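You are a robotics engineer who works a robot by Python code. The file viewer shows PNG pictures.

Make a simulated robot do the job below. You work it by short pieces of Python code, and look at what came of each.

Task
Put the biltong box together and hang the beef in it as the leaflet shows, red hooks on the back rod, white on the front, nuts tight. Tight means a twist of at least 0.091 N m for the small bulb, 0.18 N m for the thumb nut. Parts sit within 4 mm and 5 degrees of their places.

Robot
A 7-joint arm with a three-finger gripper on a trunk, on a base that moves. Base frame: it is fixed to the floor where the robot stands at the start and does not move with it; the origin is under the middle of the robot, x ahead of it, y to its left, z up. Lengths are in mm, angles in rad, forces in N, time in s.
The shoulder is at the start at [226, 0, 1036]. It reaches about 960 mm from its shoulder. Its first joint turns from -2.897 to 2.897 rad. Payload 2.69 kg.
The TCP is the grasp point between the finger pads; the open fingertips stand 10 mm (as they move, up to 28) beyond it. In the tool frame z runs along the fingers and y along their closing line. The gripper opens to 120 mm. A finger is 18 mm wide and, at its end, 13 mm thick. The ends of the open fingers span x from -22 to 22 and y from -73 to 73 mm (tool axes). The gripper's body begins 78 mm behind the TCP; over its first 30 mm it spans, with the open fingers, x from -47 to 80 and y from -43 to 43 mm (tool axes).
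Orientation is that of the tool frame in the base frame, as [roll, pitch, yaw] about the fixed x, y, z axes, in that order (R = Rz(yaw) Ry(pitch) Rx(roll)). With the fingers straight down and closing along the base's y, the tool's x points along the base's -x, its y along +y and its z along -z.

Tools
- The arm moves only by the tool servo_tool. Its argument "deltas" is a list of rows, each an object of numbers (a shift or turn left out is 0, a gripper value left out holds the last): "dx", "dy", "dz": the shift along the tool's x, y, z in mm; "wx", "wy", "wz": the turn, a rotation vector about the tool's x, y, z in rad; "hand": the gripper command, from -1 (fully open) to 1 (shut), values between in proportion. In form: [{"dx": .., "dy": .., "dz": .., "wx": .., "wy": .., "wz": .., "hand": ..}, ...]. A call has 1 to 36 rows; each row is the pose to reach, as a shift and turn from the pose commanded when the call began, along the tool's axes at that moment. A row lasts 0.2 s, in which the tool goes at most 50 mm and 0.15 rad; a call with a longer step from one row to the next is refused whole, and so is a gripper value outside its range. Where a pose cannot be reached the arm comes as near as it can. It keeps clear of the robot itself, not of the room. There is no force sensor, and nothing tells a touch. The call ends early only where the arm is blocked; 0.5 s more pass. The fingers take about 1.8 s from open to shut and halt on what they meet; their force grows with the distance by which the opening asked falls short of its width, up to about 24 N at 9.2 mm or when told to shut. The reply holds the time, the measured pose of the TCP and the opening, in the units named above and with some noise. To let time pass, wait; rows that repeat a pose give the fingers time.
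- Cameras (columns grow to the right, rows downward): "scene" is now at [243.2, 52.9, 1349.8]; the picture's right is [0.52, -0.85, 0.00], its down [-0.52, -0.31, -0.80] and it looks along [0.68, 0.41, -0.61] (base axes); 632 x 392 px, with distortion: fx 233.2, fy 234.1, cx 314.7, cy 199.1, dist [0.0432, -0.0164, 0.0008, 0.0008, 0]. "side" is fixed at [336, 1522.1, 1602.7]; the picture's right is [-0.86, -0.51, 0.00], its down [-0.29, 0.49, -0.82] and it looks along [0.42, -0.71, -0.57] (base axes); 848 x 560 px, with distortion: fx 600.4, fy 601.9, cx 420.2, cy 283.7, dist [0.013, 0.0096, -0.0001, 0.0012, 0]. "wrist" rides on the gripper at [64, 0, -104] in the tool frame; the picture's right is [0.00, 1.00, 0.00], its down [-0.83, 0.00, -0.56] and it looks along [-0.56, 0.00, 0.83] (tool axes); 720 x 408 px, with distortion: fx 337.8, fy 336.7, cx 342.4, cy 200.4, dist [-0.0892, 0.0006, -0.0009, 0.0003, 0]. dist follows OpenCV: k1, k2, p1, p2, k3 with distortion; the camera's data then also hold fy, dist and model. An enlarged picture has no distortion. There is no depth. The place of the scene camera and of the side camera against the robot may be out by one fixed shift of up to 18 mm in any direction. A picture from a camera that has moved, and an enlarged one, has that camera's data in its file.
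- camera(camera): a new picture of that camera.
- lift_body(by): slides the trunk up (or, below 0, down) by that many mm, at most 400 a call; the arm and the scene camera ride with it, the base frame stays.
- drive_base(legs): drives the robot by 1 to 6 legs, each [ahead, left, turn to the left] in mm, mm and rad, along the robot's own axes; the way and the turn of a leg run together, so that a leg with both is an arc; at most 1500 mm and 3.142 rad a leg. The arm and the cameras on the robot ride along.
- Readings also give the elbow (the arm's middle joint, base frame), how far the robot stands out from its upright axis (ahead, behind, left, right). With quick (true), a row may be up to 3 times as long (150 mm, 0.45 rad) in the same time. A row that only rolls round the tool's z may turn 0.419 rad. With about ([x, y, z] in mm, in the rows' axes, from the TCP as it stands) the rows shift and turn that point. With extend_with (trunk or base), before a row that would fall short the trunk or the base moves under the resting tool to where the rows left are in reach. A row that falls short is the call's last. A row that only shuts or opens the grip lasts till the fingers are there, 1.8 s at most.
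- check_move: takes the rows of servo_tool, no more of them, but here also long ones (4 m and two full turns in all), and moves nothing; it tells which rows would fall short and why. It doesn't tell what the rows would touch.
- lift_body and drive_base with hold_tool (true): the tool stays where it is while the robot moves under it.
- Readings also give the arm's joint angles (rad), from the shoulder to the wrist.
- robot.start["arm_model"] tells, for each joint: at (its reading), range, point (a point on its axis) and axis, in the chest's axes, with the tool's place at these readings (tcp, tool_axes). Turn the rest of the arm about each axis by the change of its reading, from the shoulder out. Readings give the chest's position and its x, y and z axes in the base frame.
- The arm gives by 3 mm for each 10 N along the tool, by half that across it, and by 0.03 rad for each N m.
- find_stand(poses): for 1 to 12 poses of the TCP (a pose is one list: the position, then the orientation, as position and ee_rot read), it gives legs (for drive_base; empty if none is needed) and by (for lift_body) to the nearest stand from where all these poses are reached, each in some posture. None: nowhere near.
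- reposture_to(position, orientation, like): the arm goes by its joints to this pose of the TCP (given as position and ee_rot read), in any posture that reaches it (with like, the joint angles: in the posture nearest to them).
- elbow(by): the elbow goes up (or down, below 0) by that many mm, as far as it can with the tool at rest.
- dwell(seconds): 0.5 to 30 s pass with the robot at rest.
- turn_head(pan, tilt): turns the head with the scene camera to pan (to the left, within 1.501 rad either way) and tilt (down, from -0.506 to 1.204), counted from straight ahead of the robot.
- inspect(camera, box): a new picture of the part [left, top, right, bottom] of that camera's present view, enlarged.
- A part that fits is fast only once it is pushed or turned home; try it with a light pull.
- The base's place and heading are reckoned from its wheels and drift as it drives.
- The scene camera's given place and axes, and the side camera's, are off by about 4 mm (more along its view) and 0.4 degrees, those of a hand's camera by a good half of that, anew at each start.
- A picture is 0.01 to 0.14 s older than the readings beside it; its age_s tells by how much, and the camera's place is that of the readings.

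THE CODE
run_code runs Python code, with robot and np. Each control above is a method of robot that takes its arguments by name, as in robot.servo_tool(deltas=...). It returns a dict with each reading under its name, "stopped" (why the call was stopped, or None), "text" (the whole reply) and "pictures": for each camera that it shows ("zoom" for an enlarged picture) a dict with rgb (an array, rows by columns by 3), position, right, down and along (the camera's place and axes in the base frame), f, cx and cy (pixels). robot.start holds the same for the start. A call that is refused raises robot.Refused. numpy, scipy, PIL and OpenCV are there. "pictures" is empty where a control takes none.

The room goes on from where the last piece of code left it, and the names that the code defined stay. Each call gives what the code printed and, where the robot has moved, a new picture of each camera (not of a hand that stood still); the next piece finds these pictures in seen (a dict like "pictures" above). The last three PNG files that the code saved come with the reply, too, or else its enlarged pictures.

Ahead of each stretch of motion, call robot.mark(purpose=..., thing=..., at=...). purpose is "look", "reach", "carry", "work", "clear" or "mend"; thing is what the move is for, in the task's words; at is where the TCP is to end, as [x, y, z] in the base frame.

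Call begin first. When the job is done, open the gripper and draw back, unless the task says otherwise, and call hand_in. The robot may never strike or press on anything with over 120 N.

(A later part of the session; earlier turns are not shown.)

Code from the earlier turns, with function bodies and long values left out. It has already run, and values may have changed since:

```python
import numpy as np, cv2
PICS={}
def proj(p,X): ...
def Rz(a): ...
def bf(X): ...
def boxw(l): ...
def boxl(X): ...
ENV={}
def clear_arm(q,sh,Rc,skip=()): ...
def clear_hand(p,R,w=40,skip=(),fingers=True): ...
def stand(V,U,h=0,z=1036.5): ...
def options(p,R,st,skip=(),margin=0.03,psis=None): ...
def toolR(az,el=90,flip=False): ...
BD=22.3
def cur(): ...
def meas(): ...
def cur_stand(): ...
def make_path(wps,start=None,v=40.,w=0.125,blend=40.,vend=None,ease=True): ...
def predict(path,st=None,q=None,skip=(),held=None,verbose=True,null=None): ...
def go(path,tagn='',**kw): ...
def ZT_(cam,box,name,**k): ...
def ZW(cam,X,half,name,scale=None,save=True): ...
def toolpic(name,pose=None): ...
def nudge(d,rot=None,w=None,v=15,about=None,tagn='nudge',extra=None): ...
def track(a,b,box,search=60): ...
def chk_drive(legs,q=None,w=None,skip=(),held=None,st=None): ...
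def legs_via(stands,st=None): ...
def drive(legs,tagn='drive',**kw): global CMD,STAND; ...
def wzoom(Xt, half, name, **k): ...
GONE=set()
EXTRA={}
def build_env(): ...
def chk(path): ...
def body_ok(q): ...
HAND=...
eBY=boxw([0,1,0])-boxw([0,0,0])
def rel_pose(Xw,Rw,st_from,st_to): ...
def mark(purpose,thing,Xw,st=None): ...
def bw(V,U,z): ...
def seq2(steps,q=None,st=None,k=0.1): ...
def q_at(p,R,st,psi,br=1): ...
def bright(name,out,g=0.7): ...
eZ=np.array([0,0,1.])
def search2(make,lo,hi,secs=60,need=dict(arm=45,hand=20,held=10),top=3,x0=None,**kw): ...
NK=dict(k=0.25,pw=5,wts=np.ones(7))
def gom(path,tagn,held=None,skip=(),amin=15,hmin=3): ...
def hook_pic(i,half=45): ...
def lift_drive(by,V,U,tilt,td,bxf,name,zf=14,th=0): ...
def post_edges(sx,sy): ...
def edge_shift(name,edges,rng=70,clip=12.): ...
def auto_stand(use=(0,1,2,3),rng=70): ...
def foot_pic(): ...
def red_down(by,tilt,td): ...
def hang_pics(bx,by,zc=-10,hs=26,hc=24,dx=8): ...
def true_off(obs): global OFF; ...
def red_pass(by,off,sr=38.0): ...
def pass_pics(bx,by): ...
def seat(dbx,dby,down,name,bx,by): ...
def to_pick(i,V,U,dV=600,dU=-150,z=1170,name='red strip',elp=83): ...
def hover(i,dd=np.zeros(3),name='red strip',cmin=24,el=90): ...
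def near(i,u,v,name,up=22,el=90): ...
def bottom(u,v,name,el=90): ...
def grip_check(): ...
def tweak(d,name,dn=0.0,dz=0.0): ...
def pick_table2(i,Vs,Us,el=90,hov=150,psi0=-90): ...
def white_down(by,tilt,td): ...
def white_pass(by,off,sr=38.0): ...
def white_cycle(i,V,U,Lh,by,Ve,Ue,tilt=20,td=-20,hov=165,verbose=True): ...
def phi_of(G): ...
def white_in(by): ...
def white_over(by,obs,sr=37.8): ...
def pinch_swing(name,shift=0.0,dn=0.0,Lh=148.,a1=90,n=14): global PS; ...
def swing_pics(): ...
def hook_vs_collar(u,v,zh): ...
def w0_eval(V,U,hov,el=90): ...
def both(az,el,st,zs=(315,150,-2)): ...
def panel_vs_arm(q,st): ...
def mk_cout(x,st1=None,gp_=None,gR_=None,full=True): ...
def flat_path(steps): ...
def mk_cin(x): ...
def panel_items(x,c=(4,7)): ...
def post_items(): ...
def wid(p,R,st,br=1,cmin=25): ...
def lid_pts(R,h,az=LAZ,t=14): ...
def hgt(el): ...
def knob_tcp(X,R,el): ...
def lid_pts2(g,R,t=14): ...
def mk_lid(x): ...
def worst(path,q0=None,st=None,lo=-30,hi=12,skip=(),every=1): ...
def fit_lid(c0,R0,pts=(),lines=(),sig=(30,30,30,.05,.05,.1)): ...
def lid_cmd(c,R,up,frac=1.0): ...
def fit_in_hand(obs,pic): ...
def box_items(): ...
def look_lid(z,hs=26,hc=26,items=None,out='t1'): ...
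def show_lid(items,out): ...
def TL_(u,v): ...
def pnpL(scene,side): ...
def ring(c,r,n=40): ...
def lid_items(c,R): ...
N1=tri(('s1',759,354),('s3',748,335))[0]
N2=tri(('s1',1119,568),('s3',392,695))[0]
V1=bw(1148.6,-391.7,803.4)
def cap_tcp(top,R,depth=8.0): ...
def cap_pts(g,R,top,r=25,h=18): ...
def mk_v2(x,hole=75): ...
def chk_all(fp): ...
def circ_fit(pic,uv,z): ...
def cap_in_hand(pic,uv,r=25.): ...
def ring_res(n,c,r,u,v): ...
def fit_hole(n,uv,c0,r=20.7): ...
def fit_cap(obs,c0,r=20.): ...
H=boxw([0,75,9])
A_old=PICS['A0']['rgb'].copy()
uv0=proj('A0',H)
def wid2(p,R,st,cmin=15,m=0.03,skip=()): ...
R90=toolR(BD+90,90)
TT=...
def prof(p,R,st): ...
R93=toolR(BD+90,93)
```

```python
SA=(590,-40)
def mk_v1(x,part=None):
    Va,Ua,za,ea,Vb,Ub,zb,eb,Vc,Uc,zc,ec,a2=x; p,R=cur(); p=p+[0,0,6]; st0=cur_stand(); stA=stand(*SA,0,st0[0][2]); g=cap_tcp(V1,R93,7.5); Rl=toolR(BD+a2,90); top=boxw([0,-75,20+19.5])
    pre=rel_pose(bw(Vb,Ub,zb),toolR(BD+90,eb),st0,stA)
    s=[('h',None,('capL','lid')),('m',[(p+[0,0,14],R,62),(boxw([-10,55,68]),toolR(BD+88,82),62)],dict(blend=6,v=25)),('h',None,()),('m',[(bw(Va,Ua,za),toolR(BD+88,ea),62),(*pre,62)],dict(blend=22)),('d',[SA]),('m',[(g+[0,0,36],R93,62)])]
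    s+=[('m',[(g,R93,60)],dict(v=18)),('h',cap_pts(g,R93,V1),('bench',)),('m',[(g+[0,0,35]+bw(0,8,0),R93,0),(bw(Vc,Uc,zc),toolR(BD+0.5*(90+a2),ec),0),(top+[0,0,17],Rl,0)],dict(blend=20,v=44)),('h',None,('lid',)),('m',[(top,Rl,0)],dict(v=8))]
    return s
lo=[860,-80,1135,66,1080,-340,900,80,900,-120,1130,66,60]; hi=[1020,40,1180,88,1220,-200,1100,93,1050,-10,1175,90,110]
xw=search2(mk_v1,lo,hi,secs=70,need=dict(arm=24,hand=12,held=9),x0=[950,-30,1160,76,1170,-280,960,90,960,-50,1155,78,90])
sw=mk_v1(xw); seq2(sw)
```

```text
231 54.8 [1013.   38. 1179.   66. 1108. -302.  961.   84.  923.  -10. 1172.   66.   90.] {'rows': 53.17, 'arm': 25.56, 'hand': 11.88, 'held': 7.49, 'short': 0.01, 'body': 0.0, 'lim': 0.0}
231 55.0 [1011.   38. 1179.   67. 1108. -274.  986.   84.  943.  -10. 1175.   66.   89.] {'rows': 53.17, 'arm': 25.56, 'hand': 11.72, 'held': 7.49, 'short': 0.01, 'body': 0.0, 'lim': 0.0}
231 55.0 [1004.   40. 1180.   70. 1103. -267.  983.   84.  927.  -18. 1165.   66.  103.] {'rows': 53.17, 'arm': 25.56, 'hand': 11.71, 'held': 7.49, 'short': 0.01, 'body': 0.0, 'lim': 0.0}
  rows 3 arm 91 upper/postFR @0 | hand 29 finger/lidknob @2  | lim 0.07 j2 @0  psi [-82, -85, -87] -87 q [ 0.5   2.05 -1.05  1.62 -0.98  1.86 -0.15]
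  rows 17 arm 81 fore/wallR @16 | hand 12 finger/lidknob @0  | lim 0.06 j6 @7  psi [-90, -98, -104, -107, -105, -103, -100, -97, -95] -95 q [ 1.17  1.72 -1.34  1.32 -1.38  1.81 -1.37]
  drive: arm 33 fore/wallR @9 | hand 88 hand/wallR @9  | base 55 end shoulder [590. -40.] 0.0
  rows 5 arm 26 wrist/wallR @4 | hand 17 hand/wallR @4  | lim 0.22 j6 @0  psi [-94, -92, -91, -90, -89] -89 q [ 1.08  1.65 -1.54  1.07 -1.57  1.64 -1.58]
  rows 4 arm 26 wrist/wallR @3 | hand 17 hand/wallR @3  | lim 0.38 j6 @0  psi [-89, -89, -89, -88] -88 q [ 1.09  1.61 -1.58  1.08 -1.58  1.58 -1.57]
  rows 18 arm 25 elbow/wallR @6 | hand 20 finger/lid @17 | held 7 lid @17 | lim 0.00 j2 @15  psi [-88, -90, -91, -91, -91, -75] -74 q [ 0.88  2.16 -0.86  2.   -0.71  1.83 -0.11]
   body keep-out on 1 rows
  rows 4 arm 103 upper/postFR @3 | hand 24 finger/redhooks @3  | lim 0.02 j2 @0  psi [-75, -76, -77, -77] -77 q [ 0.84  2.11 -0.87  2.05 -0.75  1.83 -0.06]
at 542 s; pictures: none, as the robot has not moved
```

```python
xw=np.array([990,15,1168,74,1125,-275,975,87,930,-25,1166,73,90.]); sw=mk_v1(xw)
p0,R0=cur(); st0=cur_stand(); stA=stand(*SA,0,st0[0][2]); pre=rel_pose(bw(1125,-275,975),toolR(BD+90,87),st0,stA)
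rel=[(p0+[0,0,5.5],R0,0),(p0+[0,0,5.5],R0,62)]
pth=make_path([(p0+[0,0,24],R0,62),(boxw([25,55,74]),toolR(BD+88,80),62),(bw(990,15,1168),toolR(BD+88,74),62),(*pre,62)],start=(p0+[0,0,5.5],R0),blend=14)
full=rel+[(a,b,62) for a,b,c in pth]; print([round(clear_hand(a,b,c,())[0]) for a,b,c in full])
predict(full,skip=('capL','lid'),null=NK); worst(full,every=2,lo=-15)
rest=flat_path([('d',[SA])]+sw[5:]) if False else None
print(chk(full)); chk_all(flat_path(sw))
```

```text
[-12, 2, 12, 24, 21, 18, 36, 45, 45, 39, 34, 44, 75, 107, 108, 118, 134, 150, 162]
  rows 19 arm 87 upper/postFR @1 | hand 16 finger/redhooks @1  | lim 0.05 j6 @9  psi [-82, -89, -97, -100, -95, -91, -87] -87 q [ 1.11  1.82 -1.43  1.31 -1.31  1.76 -1.32]
-82:62 upper/lid@-91 | -83:70 upper/lid@-90 | -92:86 upper/lid@-102 | -96:118 upper/lid@-103 | -99:135 upper/lid@-105 | -98:152 upper/lid@-105 | -95:147 elbow/wallR@-92 | -92:123 elbow/wallR@-101 | -89:107 elbow/wallR@-101 | -87:100 elbow/wallR@-93
True
every row is in reach
at 542 s; pictures: scene, wrist, side
```

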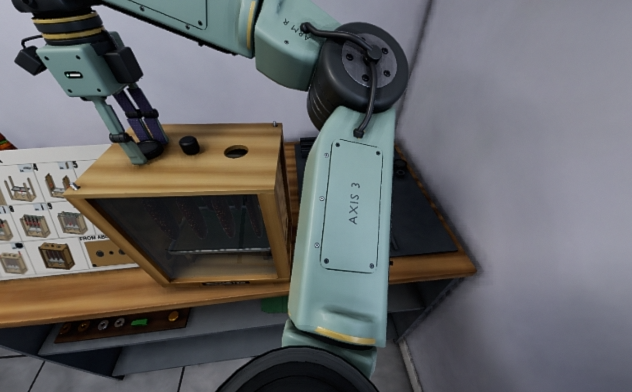

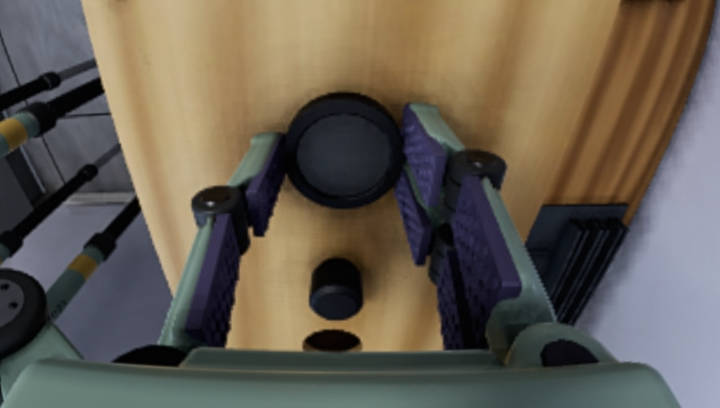

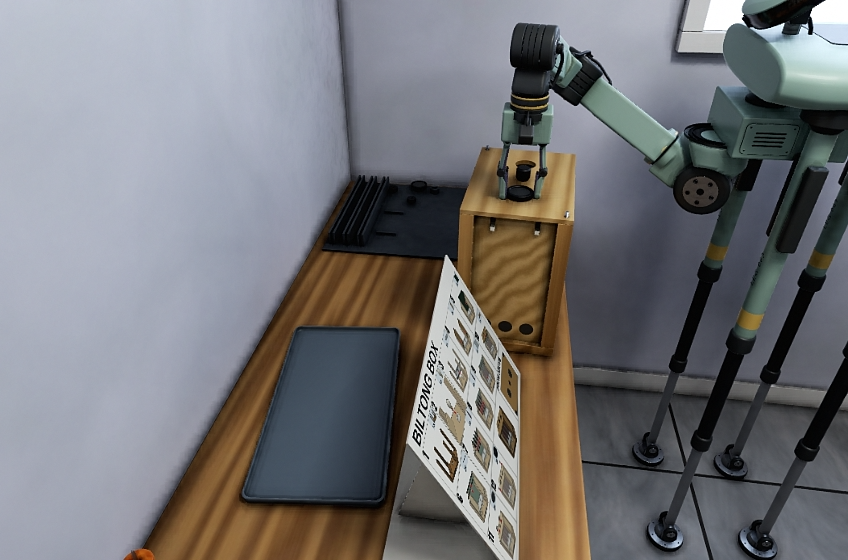

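```python
A_old=PICS['A0']['rgb'].copy(); ZW('side',boxw([0,150,0]),40,'E0',scale=1.2,save=False); E_old=PICS['E0']['rgb'].copy()
nudge(8.8*eZ,v=4.5)
ZW('side',boxw([0,75,14]),22,'A0',scale=1.2,save=False); bright('A0','a'); ZW('side',boxw([0,150,0]),40,'E0',scale=1.2)
print('cap',track(A_old,PICS['A0']['rgb'],(350,290,560,350),40), 'knob',track(A_old,PICS['A0']['rgb'],(400,50,580,100),40),'finger',track(A_old,PICS['A0']['rgb'],(90,280,210,380),40))
```

```text
nudge t=543.0 stop=None p=[ 714.3  575.8 1126.1] w=49.3 q=[ 0.39  2.08 -1.2   1.56 -1.02  1.9  -0.17] psi=-82 base=[239.6, 114.3, 0.407] chestz=1038
    joints allow a turn about the tool's z of [3.142, -2.793]
   err [-0.19  0.4   1.97] [-3.17  2.61  0.77]
cap (array([  0.5 , -21.82]), 0.9888870716094971) knob (array([-0.99, -2.87]), 0.9966859221458435) finger (array([  0.89, -13.97]), 0.9426001310348511)
at 543 s; pictures: scene, wrist, side, a.png, E0.png
```

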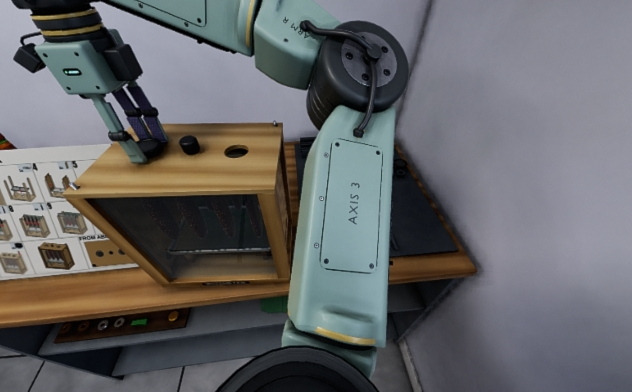

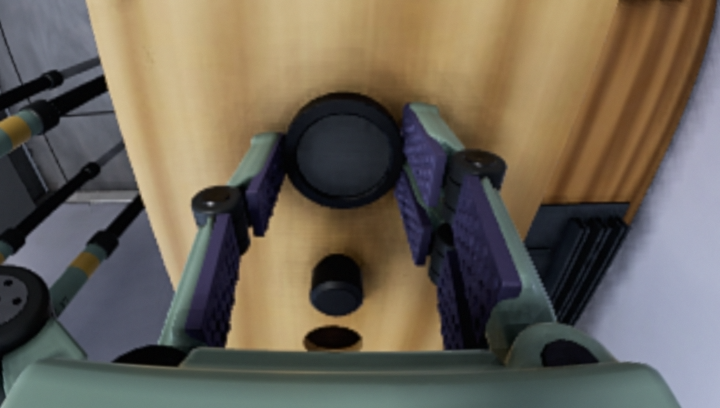

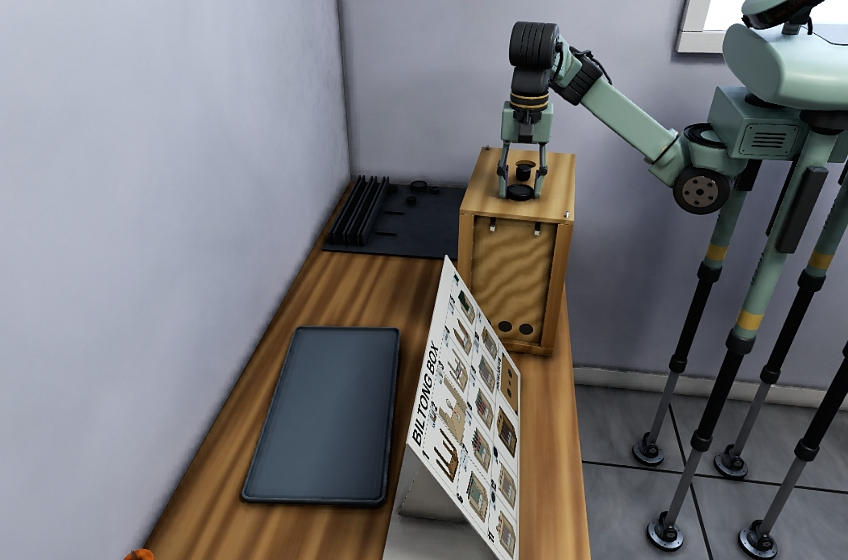

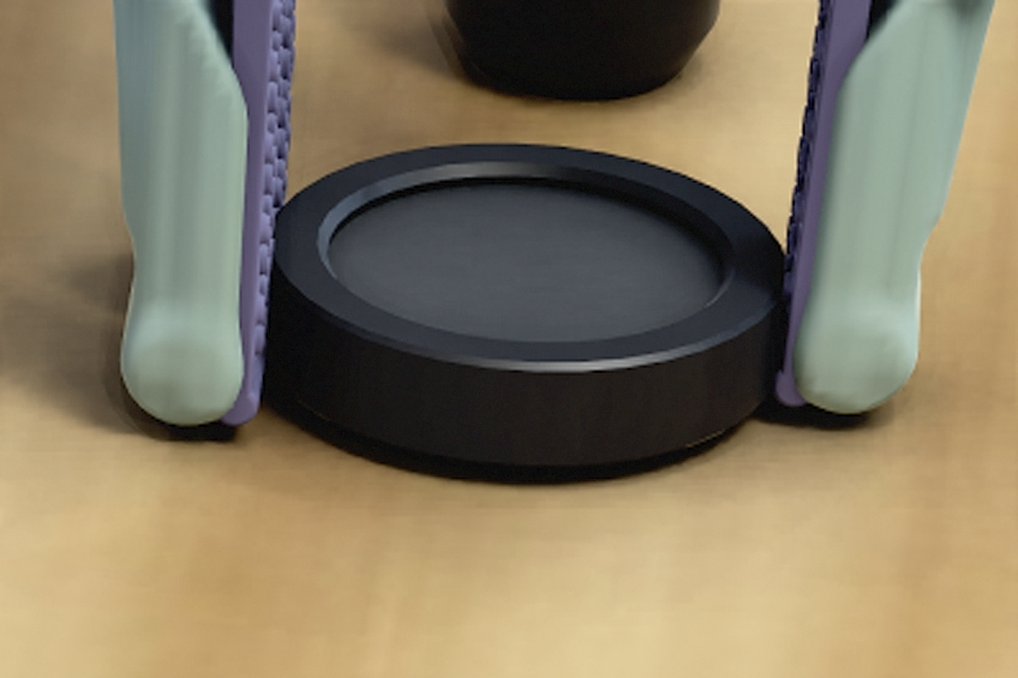

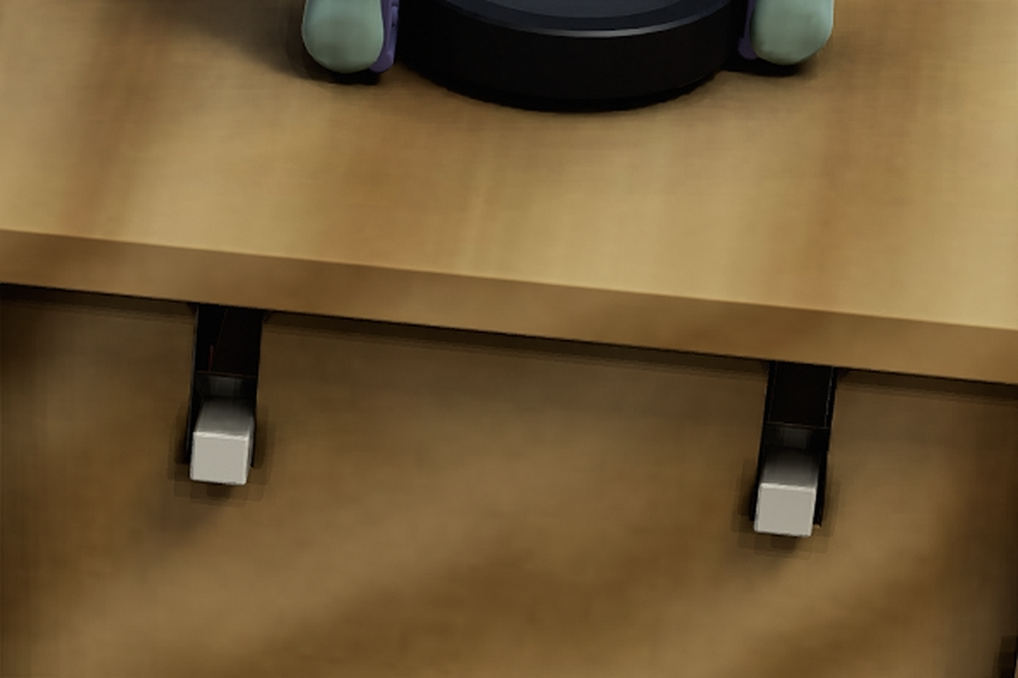

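```python
En=PICS['E0']['rgb']; print(En.shape)
for nm,b in [('lid top edge',(300,195,500,245)),('lid low edge',(300,260,500,295)),('rod end',(150,340,220,410)),('grain',(300,110,600,190))]: print(nm,track(E_old,En,b,15))
def col(im,x0,x1,y0,y1): return im[y0:y1,x0:x1].astype(float).mean((1,2))
a=col(E_old,400,410,210,300); b=col(En,400,410,210,300)
for i in range(0,90,2): print(210+i,int(a[i]),int(b[i]),end=' | ')
ZW('scene',boxw([-90,140,4]),20,'B1',scale=1.2)
```

```text
(565, 848, 3)
lid top edge (array([ 0.64, -2.05]), 0.9967285394668579)
lid low edge (array([-8.28, -2.97]), 0.9974235892295837)
rod end (array([ 0.  , -0.06]), 0.9990190863609314)
grain (array([-1.69, -0.1 ]), 0.9940832853317261)
210 127 129 | 212 128 130 | 214 131 130 | 216 131 130 | 218 131 131 | 220 130 132 | 222 132 134 | 224 133 135 | 226 135 137 | 228 138 144 | 230 143 131 | 232 132 90 | 234 93 90 | 236 91 90 | 238 94 92 | 240 95 93 | 242 96 94 | 244 98 95 | 246 99 96 | 248 100 96 | 250 101 97 | 252 101 97 | 254 102 98 | 256 102 99 | 258 103 99 | 260 104 100 | 262 104 101 | 264 105 101 | 266 106 101 | 268 107 102 | 270 107 102 | 272 107 102 | 274 108 96 | 276 103 25 | 278 39 17 | 280 11 21 | 282 21 22 | 284 22 23 | 286 22 23 | 288 21 28 | 290 27 36 | 292 33 44 | 294 43 43 | 296 41 52 | 298 53 51 |
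at 543 s; pictures: B1.png
```

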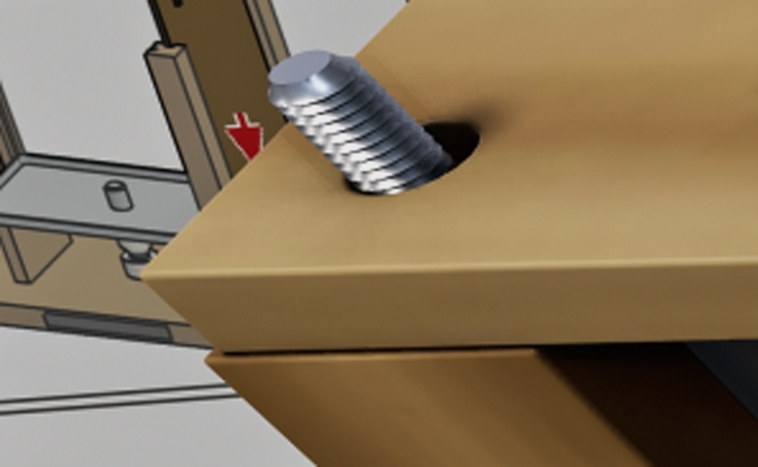

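```python
p0,R0=cur(); ps=p0-2.6*eZ+0.4*eBY
mark('work','vent cap',ps)
path=[(ps,R0,0),(ps,R0,0),(ps,R0,56),(ps+3.5*eZ,R0,56),(ps+3.5*eZ,R0,56),(ps+3.5*eZ,R0,0),(ps+3.5*eZ,R0,0)]+[(ps+(3.5-z)*eZ,R0,0) for z in (3,6,9)]
print(go(path,'press'))
ZW('side',boxw([0,75,14]),22,'A0',scale=1.2,save=False); bright('A0','a')
print('cap',track(A_old,PICS['A0']['rgb'],(350,290,560,350),40), 'knob',track(A_old,PICS['A0']['rgb'],(400,50,580,100),40))
```

```text
press t=546.0 stop=None p=[ 714.6  575.8 1123.8] w=49.3 q=[ 0.39  2.08 -1.19  1.57 -1.03  1.89 -0.17] psi=-82 base=[239.6, 114.3, 0.407] chestz=1038
    joints allow a turn about the tool's z of [3.142, -2.793]
   err [0.24 0.02 7.77] [ 5.4  -2.81  1.76]
True
cap (array([-0.92, -2.86]), 0.9830361008644104) knob (array([-0.9 , -2.78]), 0.9967559576034546)
at 546 s; pictures: scene, wrist, side, a.png
```

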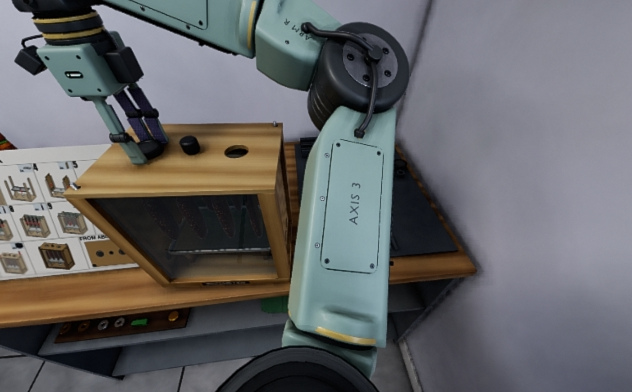

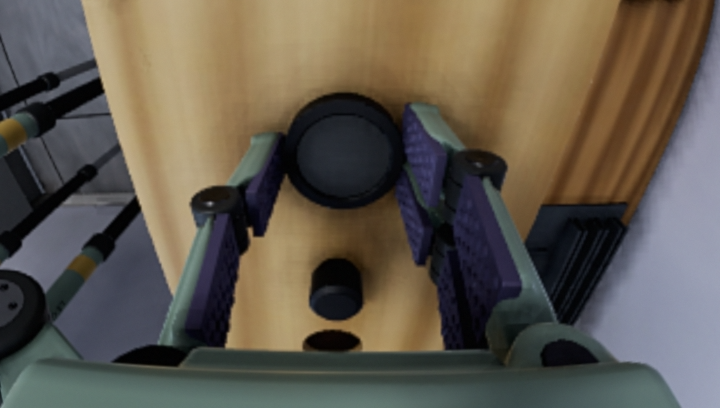

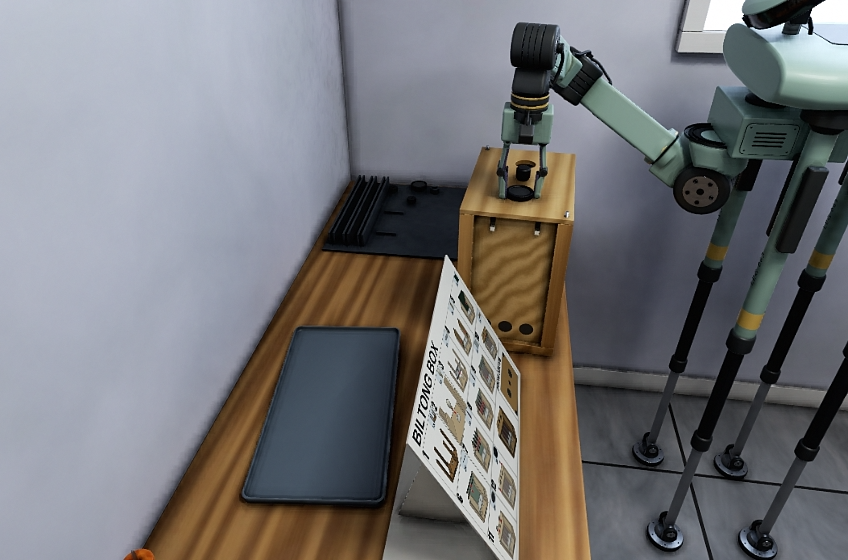

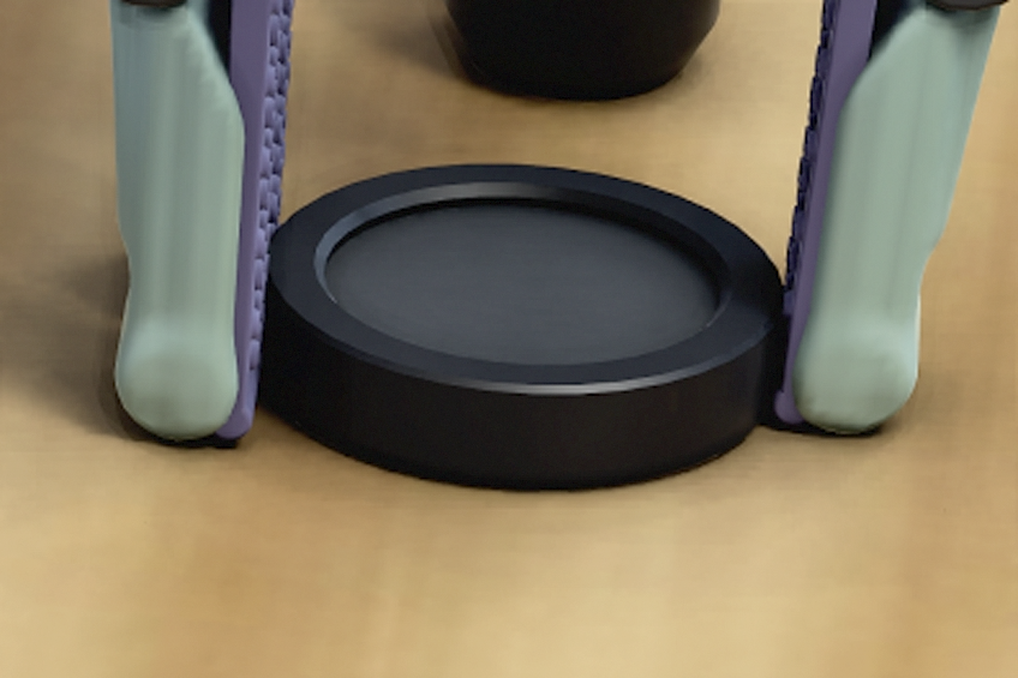

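```python
A_prev=PICS['A0']['rgb'].copy()
path=[(ps+0.8*eZ,R0,0),(ps+0.8*eZ,R0,56),(ps+9*eZ,R0,56),(ps+16*eZ,R0,54),(ps+16*eZ,R0,54),(ps+16*eZ,R0,32)]+[(ps+z*eZ,R0,32) for z in (12,8,4,0,-2)]
print(chk(path) and go(path,'push'))
ZW('side',boxw([0,75,14]),22,'A0',scale=1.2,save=False); bright('A0','a')
print('cap',track(A_prev,PICS['A0']['rgb'],(400,305,520,420),20), 'knob',track(A_prev,PICS['A0']['rgb'],(420,50,540,100),20))
```

```text
push t=549.0 stop=None p=[ 714.   575.4 1134.4] w=33.7 q=[ 0.38  2.09 -1.19  1.54 -1.03  1.91 -0.18] psi=-82 base=[239.6, 114.3, 0.407] chestz=1039
    joints allow a turn about the tool's z of [3.142, -2.793]
   err [-0.36 -0.38 14.87] [ 7.99 -3.95 -0.25]
   !! far from the aim
False
cap (array([-0.3,  0. ]), 0.9979968667030334) knob (array([-0.5,  0. ]), 0.9987285137176514)
at 549 s; pictures: scene, wrist, side, a.png
```

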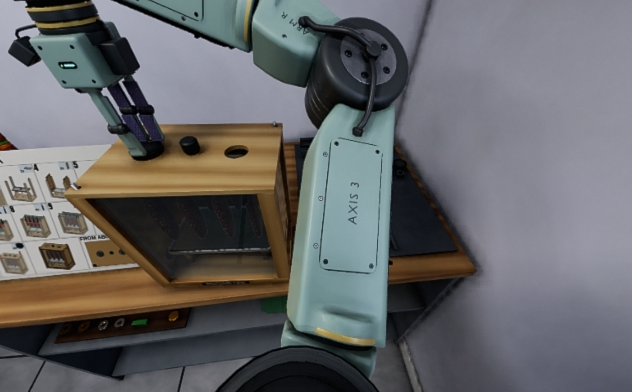

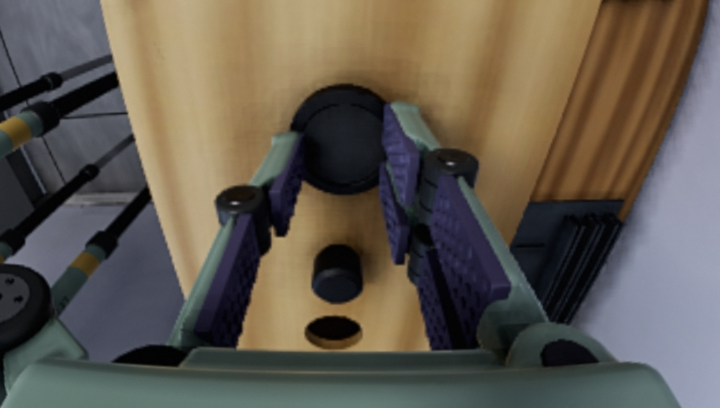

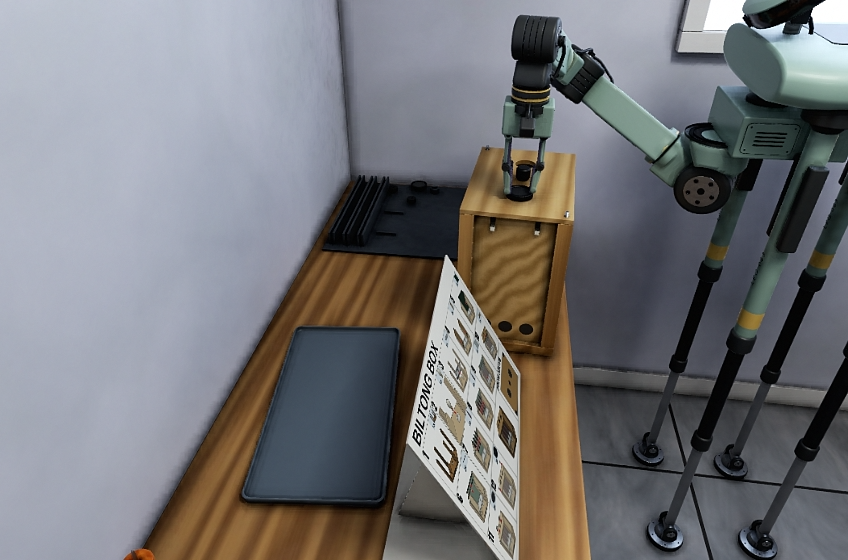

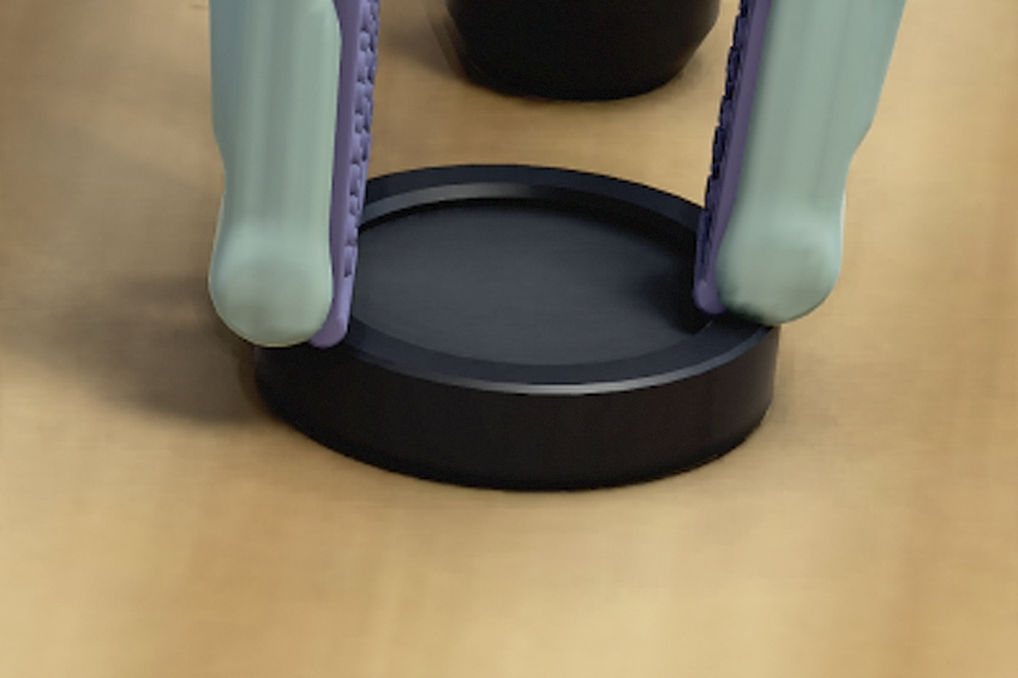

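```python
p0,R0=cur(); st0=cur_stand(); stA=stand(*SA,0,st0[0][2]); pre=rel_pose(bw(1125,-275,975),toolR(BD+90,87),st0,stA)
full=make_path([(ps+22*eZ,R0,32),(boxw([25,55,74]),toolR(BD+88,80),40),(bw(990,15,1168),toolR(BD+88,74),55),(*pre,62)],blend=8)
print([round(clear_hand(a,b,c,())[0]) for a,b,c in full],[boxl(a).round() for a,b,c in full[:3]])
predict(full,skip=('capL','lid'),null=NK)
if predict.res['arm']>40 and chk(full):
    mark('clear','vent cap',full[2][0]); ok=go(full[:3],'off')
    mark('reach','vent cap',cap_tcp(V1,R93)); ok=ok and gom(full[3:],'out')
    L=legs_via([SA]); chk_drive(L)
    if ok and chk_drive.res>20: drive(L)
```

```text
[9, 21, 27, 17, 31, 44, 45, 39, 38, 34, 54, 84, 108, 108, 119, 135, 150, 161] [array([ 4., 73., 57.]), array([17., 62., 68.]), array([34., 41., 75.])]
  rows 18 arm 90 upper/postFR @0 | hand 17 finger/lidknob @3  | lim 0.05 j6 @8  psi [-83, -94, -99, -98, -93, -89] -87 q [ 1.11  1.82 -1.43  1.31 -1.3   1.75 -1.32]
off t=550.1 stop=None p=[ 755.1  552.3 1157.1] w=41.2 q=[ 0.52  2.02 -1.07  1.53 -1.02  1.86 -0.28] psi=-91 base=[239.6, 114.3, 0.407] chestz=1038
    joints allow a turn about the tool's z of [3.316, -2.793]
   err [ 1.31 -2.17 -2.2 ] [5.16 0.35 2.48]
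  rows 15 arm 100 elbow/wallR @14 | hand 17 finger/lidknob @0  | lim 0.05 j6 @5  psi [-93, -97, -99, -98, -95, -92, -89, -87] -87 q [ 1.12  1.83 -1.43  1.32 -1.3   1.75 -1.32]
out t=553.5 stop=None p=[1028.4  197.6  977.7] w=61.2 q=[ 1.11  1.78 -1.37  1.31 -1.35  1.8  -1.32] psi=-91 base=[239.6, 114.3, 0.407] chestz=1036
    joints allow a turn about the tool's z of [4.363, -1.571]
   err [ 0.78 -0.    2.7 ] [0.49 3.03 1.36]
  drive: arm 52 elbow/wallR @9 | hand 120 hand/wallR @9  | base 55 end shoulder [590. -40.] 0.0
drive t=555.2 stop=None p=[1156.   203.2  978.2] w=61.2 q=[ 1.11  1.78 -1.37  1.31 -1.35  1.8  -1.32] psi=-91 base=[366.7, 118.2, 0.407] chestz=1037
   shoulder [ 588.28  -38.91 1037.2 ] heading 0.1
at 555 s; pictures: scene, wrist, side
```

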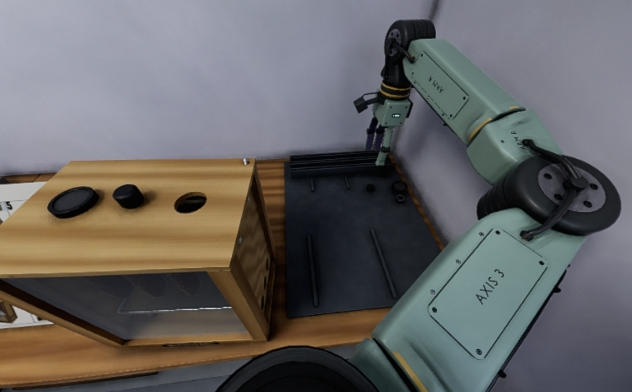

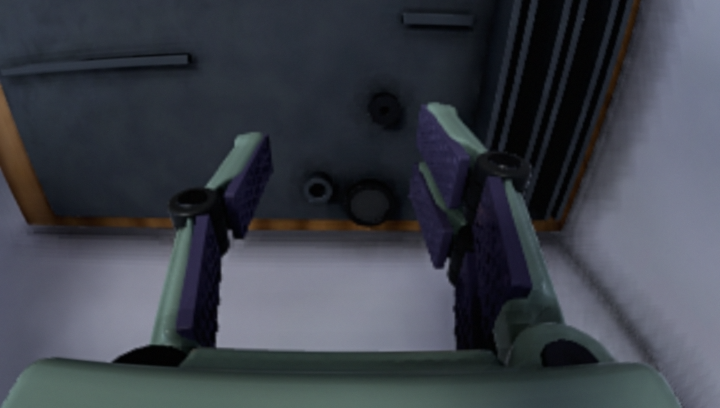

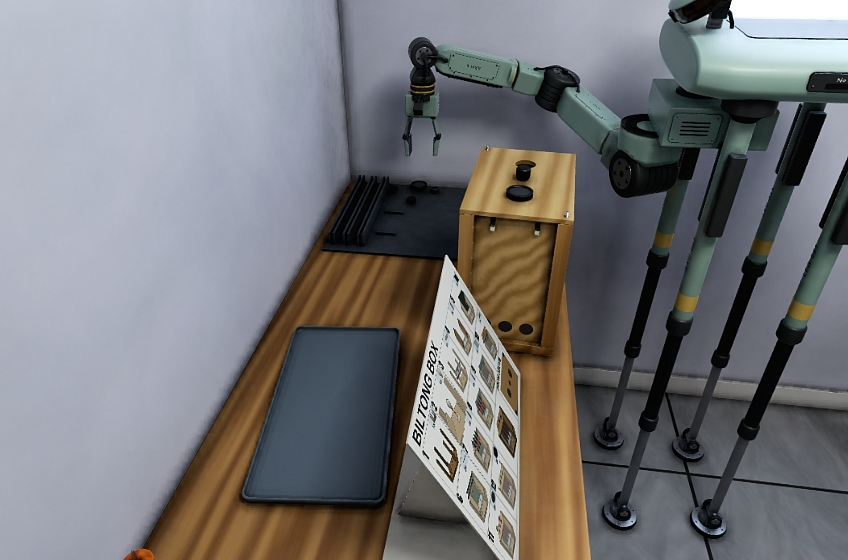

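```python
RING=bw(1098,-375.7,802)
_be2=build_env
WX={}
def build_env():
    _be2()
    for k,v in WX.items():
        if k not in GONE: ENV[k]=v
def cyl(name,top,r,h=18):
    for i,a in enumerate((0,30,60)): WX[name+str(i)]=(top-[0,0,h/2],Rz(np.radians(a)),np.array([r*0.97,r*0.26*1,h/2])) ; WX[name+str(i+3)]=(top-[0,0,h/2],Rz(np.radians(a+90)),np.array([r*0.97,r*0.26,h/2]))
def fing_clear(g,R,w,c,r):
    "distance of the finger ends (2D) from a round thing"
    m=1e9
    for x0,x1,y0,y1 in [(-22,-4,w/2,w/2+13),(4,22,w/2,w/2+13),(-9,9,-w/2-13,-w/2)]:
        l=R.T@(np.r_[c[:2],g[2]-25]-g); dx=max(x0-l[0],0,l[0]-x1); dy=max(y0-l[1],0,l[1]-y1); m=min(m,np.hypot(dx,dy)-r)
    return m
print(HAND.shape)
for az in (95,100,105,110):
    for el in (93,95,97):
        R=toolR(BD+az,el); g=cap_tcp(V1,R,7); q=q_at(g,R,cur_stand(),-90)
        print(az,el,'hand %.0f %s'%clear_hand(g,R,58,('bench',)),'arm %.0f %s'%clear_arm(q,*cur_stand(),()),'ring %.1f'%fing_clear(g,R,58,RING,14))
for az in (-20,0,30,103):
    R=toolR(BD+az,96); print(az,[wid2(boxw([0,-75,z]),R,cur_stand(),m=0.02) for z in (40,52,58)])
```

```text
(43, 4)
95 93 hand 17 hand/wallR arm 26 wrist/wallR ring -0.7
95 95 hand 21 hand/wallR arm 30 fore/wallR ring -0.7
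95 97 hand 25 hand/wallR arm 32 fore/wallR ring -0.7
100 93 hand 16 hand/wallR arm 25 wrist/wallR ring 2.3
100 95 hand 20 hand/wallR arm 29 fore/wallR ring 2.3
100 97 hand 24 hand/wallR arm 30 fore/wallR ring 2.2
105 93 hand 15 hand/wallR arm 25 wrist/wallR ring 5.7
105 95 hand 19 hand/wallR arm 28 fore/wallR ring 5.7
105 97 hand 24 hand/wallR arm 29 fore/wallR ring 5.6
110 93 hand 15 hand/wallR arm 25 wrist/wallR ring 9.3
110 95 hand 19 hand/wallR arm 27 fore/wallR ring 9.3
110 97 hand 23 hand/wallR arm 27 fore/wallR ring 9.2
-20 [' -95:-75  c105', ' -92:-77  c104', ' -92:-77  c104']
0 [' -90:-75  c104', ' -90:-77  c102', ' -87:-77  c102']
30 [' -85:-75  c102', ' -85:-77  c101', ' -82:-77  c100']
103 [' -80:-75  c100', ' -80:-77  c97 ', ' -77:-77  c97 ']
at 555 s; pictures: none, as the robot has not moved
```

```python
ZT_('wrist',[270,75,470,188.3+60][:3]+[75+113.3+0],'k0',scale=1.2,save=False) if False else None
ZT_('wrist',[220,85,480,232.3],'k',scale=1.6,save=False); bright('k','kb')
pm,Rm=meas(); tk=toolpic('k',(pm,Rm))
for nm,X in (('V1',V1),('N2',N2),('ring',RING)): print(nm,proj(tk,X))
```

```text
V1 [[664.09 543.96]]
N2 [[727.3  128.15]]
ring [[439.98 477.76]]
at 555 s; pictures: kb.png
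```

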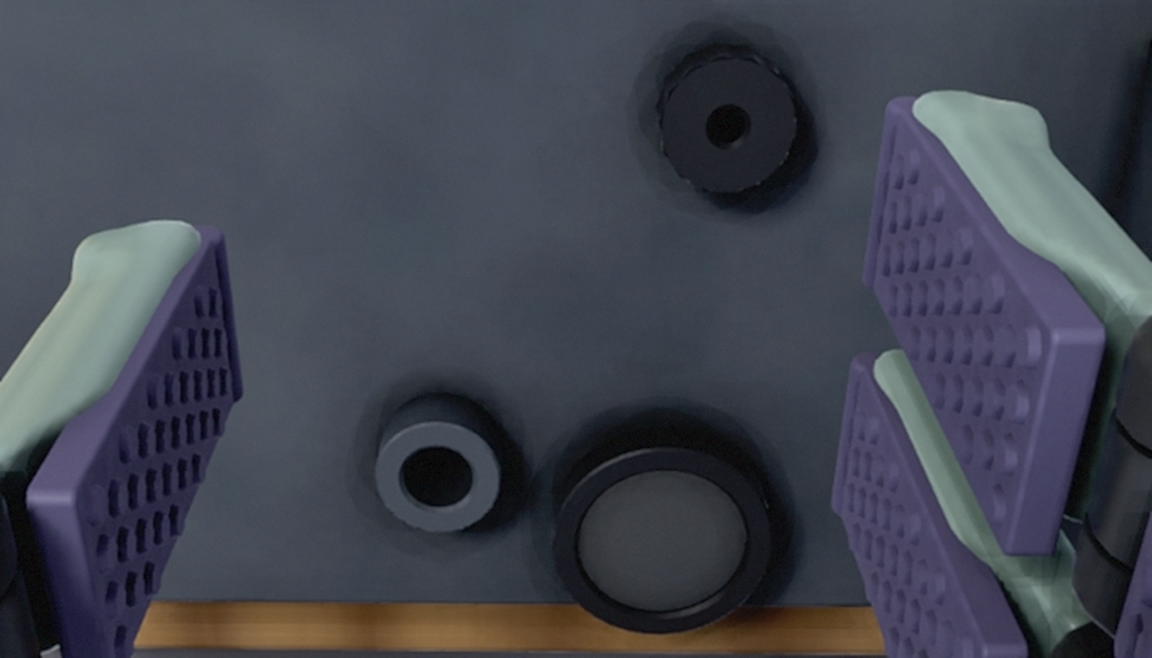

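```python
Rv=toolR(BD+106,96); g=cap_tcp(V1,Rv,7.0); p0,R0=cur(); off=p0-pm; print(off)
path=make_path([(g+[0,0,50]+bw(-3,10,0),Rv,59),(g+[0,0,22],Rv,58)],blend=12,v=36)
print(gom(path,'hover',hmin=12)); 
wzoom([0,0,38],130,'k',scale=1.5,save=False); bright('k','kb')
```

```text
[0. 0. 0.]
  rows 7 arm 30 fore/wallR @6 | hand 21 hand/wallR @6  | lim 0.23 j6 @0  psi [-90, -88, -87, -86, -85, -85, -85] -85 q [ 1.11  1.68 -1.61  1.14 -1.56  1.56 -1.81]
hover t=557.6 stop=None p=[1225.7  107.5  848.6] w=58.1 q=[ 1.11  1.65 -1.55  1.14 -1.61  1.59 -1.81] psi=-88 base=[367.1, 118.2, 0.407] chestz=1037
    joints allow a turn about the tool's z of [4.887, -1.047]
   err [-0.26 -0.69  1.86] [ 0.32  2.32 -0.55]
True
at 558 s; pictures: scene, wrist, side, kb.png
```

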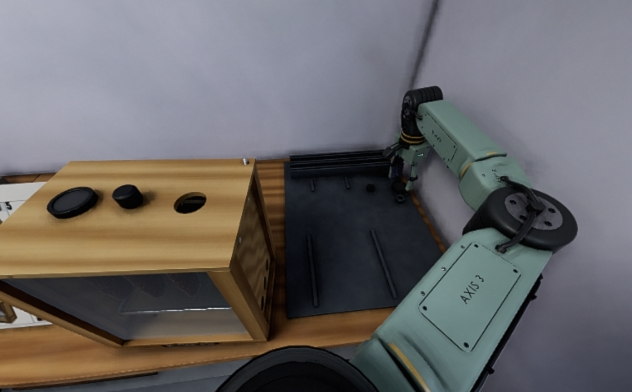

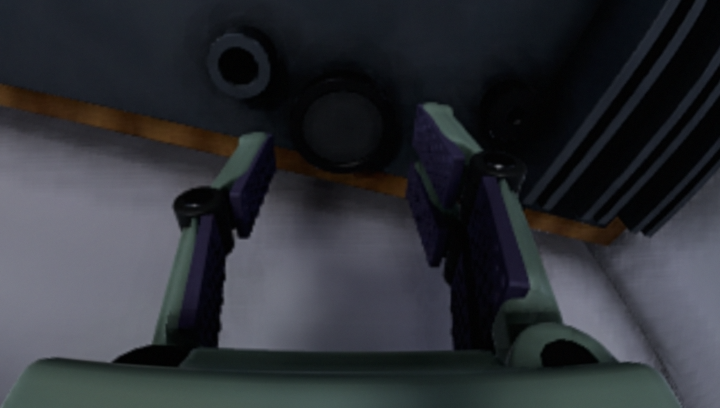

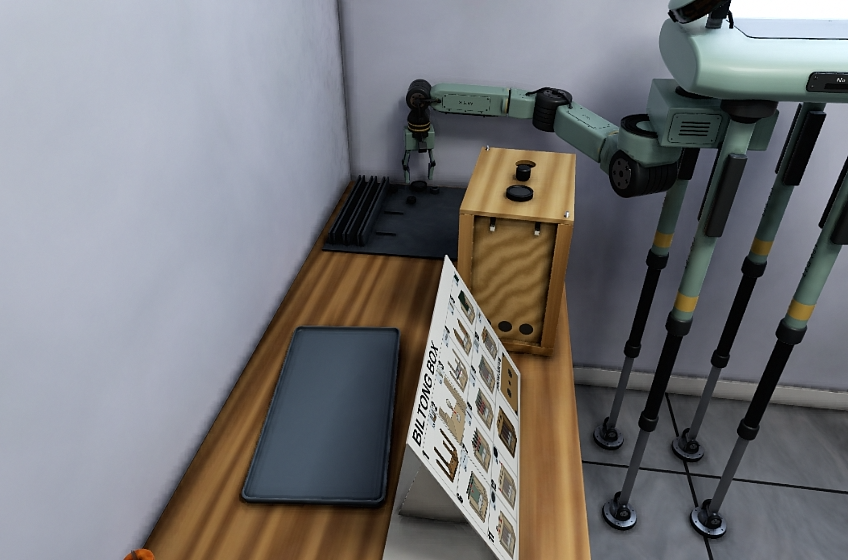

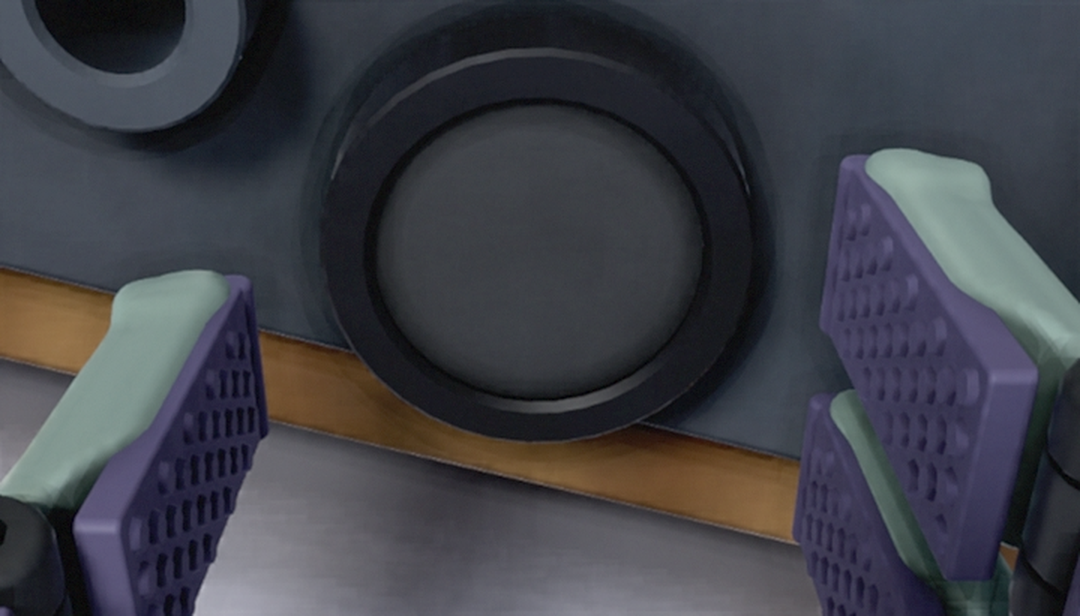

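```python
pm,Rm=meas(); hp=(np.zeros(3),Rm); tk=toolpic('k',hp)
c,e=cap_in_hand(tk,[(364,245),(714,245),(540,97),(540,413)],20.); print(c,e,bf(pm+c),bf(V1))
c2,e=cap_in_hand(tk,[(320,245),(758,245),(535,443),(540,46)],25.); print(c2,e)
cm=0.5*(c+c2); cm[2]=0.5*(cm[2]+V1[2]-pm[2])
tg=cap_tcp(cm,Rv,8.0); print(tg)   # nominal tip 28.5; the real tip is 1.3 shorter at this opening
p0,R0=cur(); path=make_path([(p0+tg*[1,1,0]+[0,0,-8],R0,58),(p0+tg,R0,56)],v=10,blend=4)+[(p0+tg,R0,56)]
if np.linalg.norm(tg[:2])<4 and gom(path,'down',hmin=8):
    wzoom([0,0,20],125,'k',scale=1.5,save=False); bright('k','kb'); ZW('side',V1,24,'A0',scale=1.2,save=False); bright('A0','a')
```

```text
[  0.72  -0.94 -43.65] 0.020961338840724153 [1147.7  -390.91  804.95] [1148.6 -391.7  803.4]
[  0.61  -0.82 -44.08] 0.00798645017063393
[ -0.92   1.13 -24.19]
  rows 5 arm 28 fore/wallR @3 | hand 15 finger/bench @3  | lim 0.43 j6 @0  psi [-88, -88, -87, -87, -87] -87 q [ 1.11  1.63 -1.6   1.16 -1.61  1.54 -1.8 ]
down t=558.7 stop=None p=[1224.9  108.4  824. ] w=56.5 q=[ 1.11  1.61 -1.58  1.16 -1.63  1.56 -1.8 ] psi=-88 base=[367.1, 118.2, 0.407] chestz=1037
    joints allow a turn about the tool's z of [5.061, -1.047]
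   err [-0.11 -0.89  1.44] [-0.16  4.49 -1.76]
at 559 s; pictures: scene, wrist, side, kb.png, a.png
```

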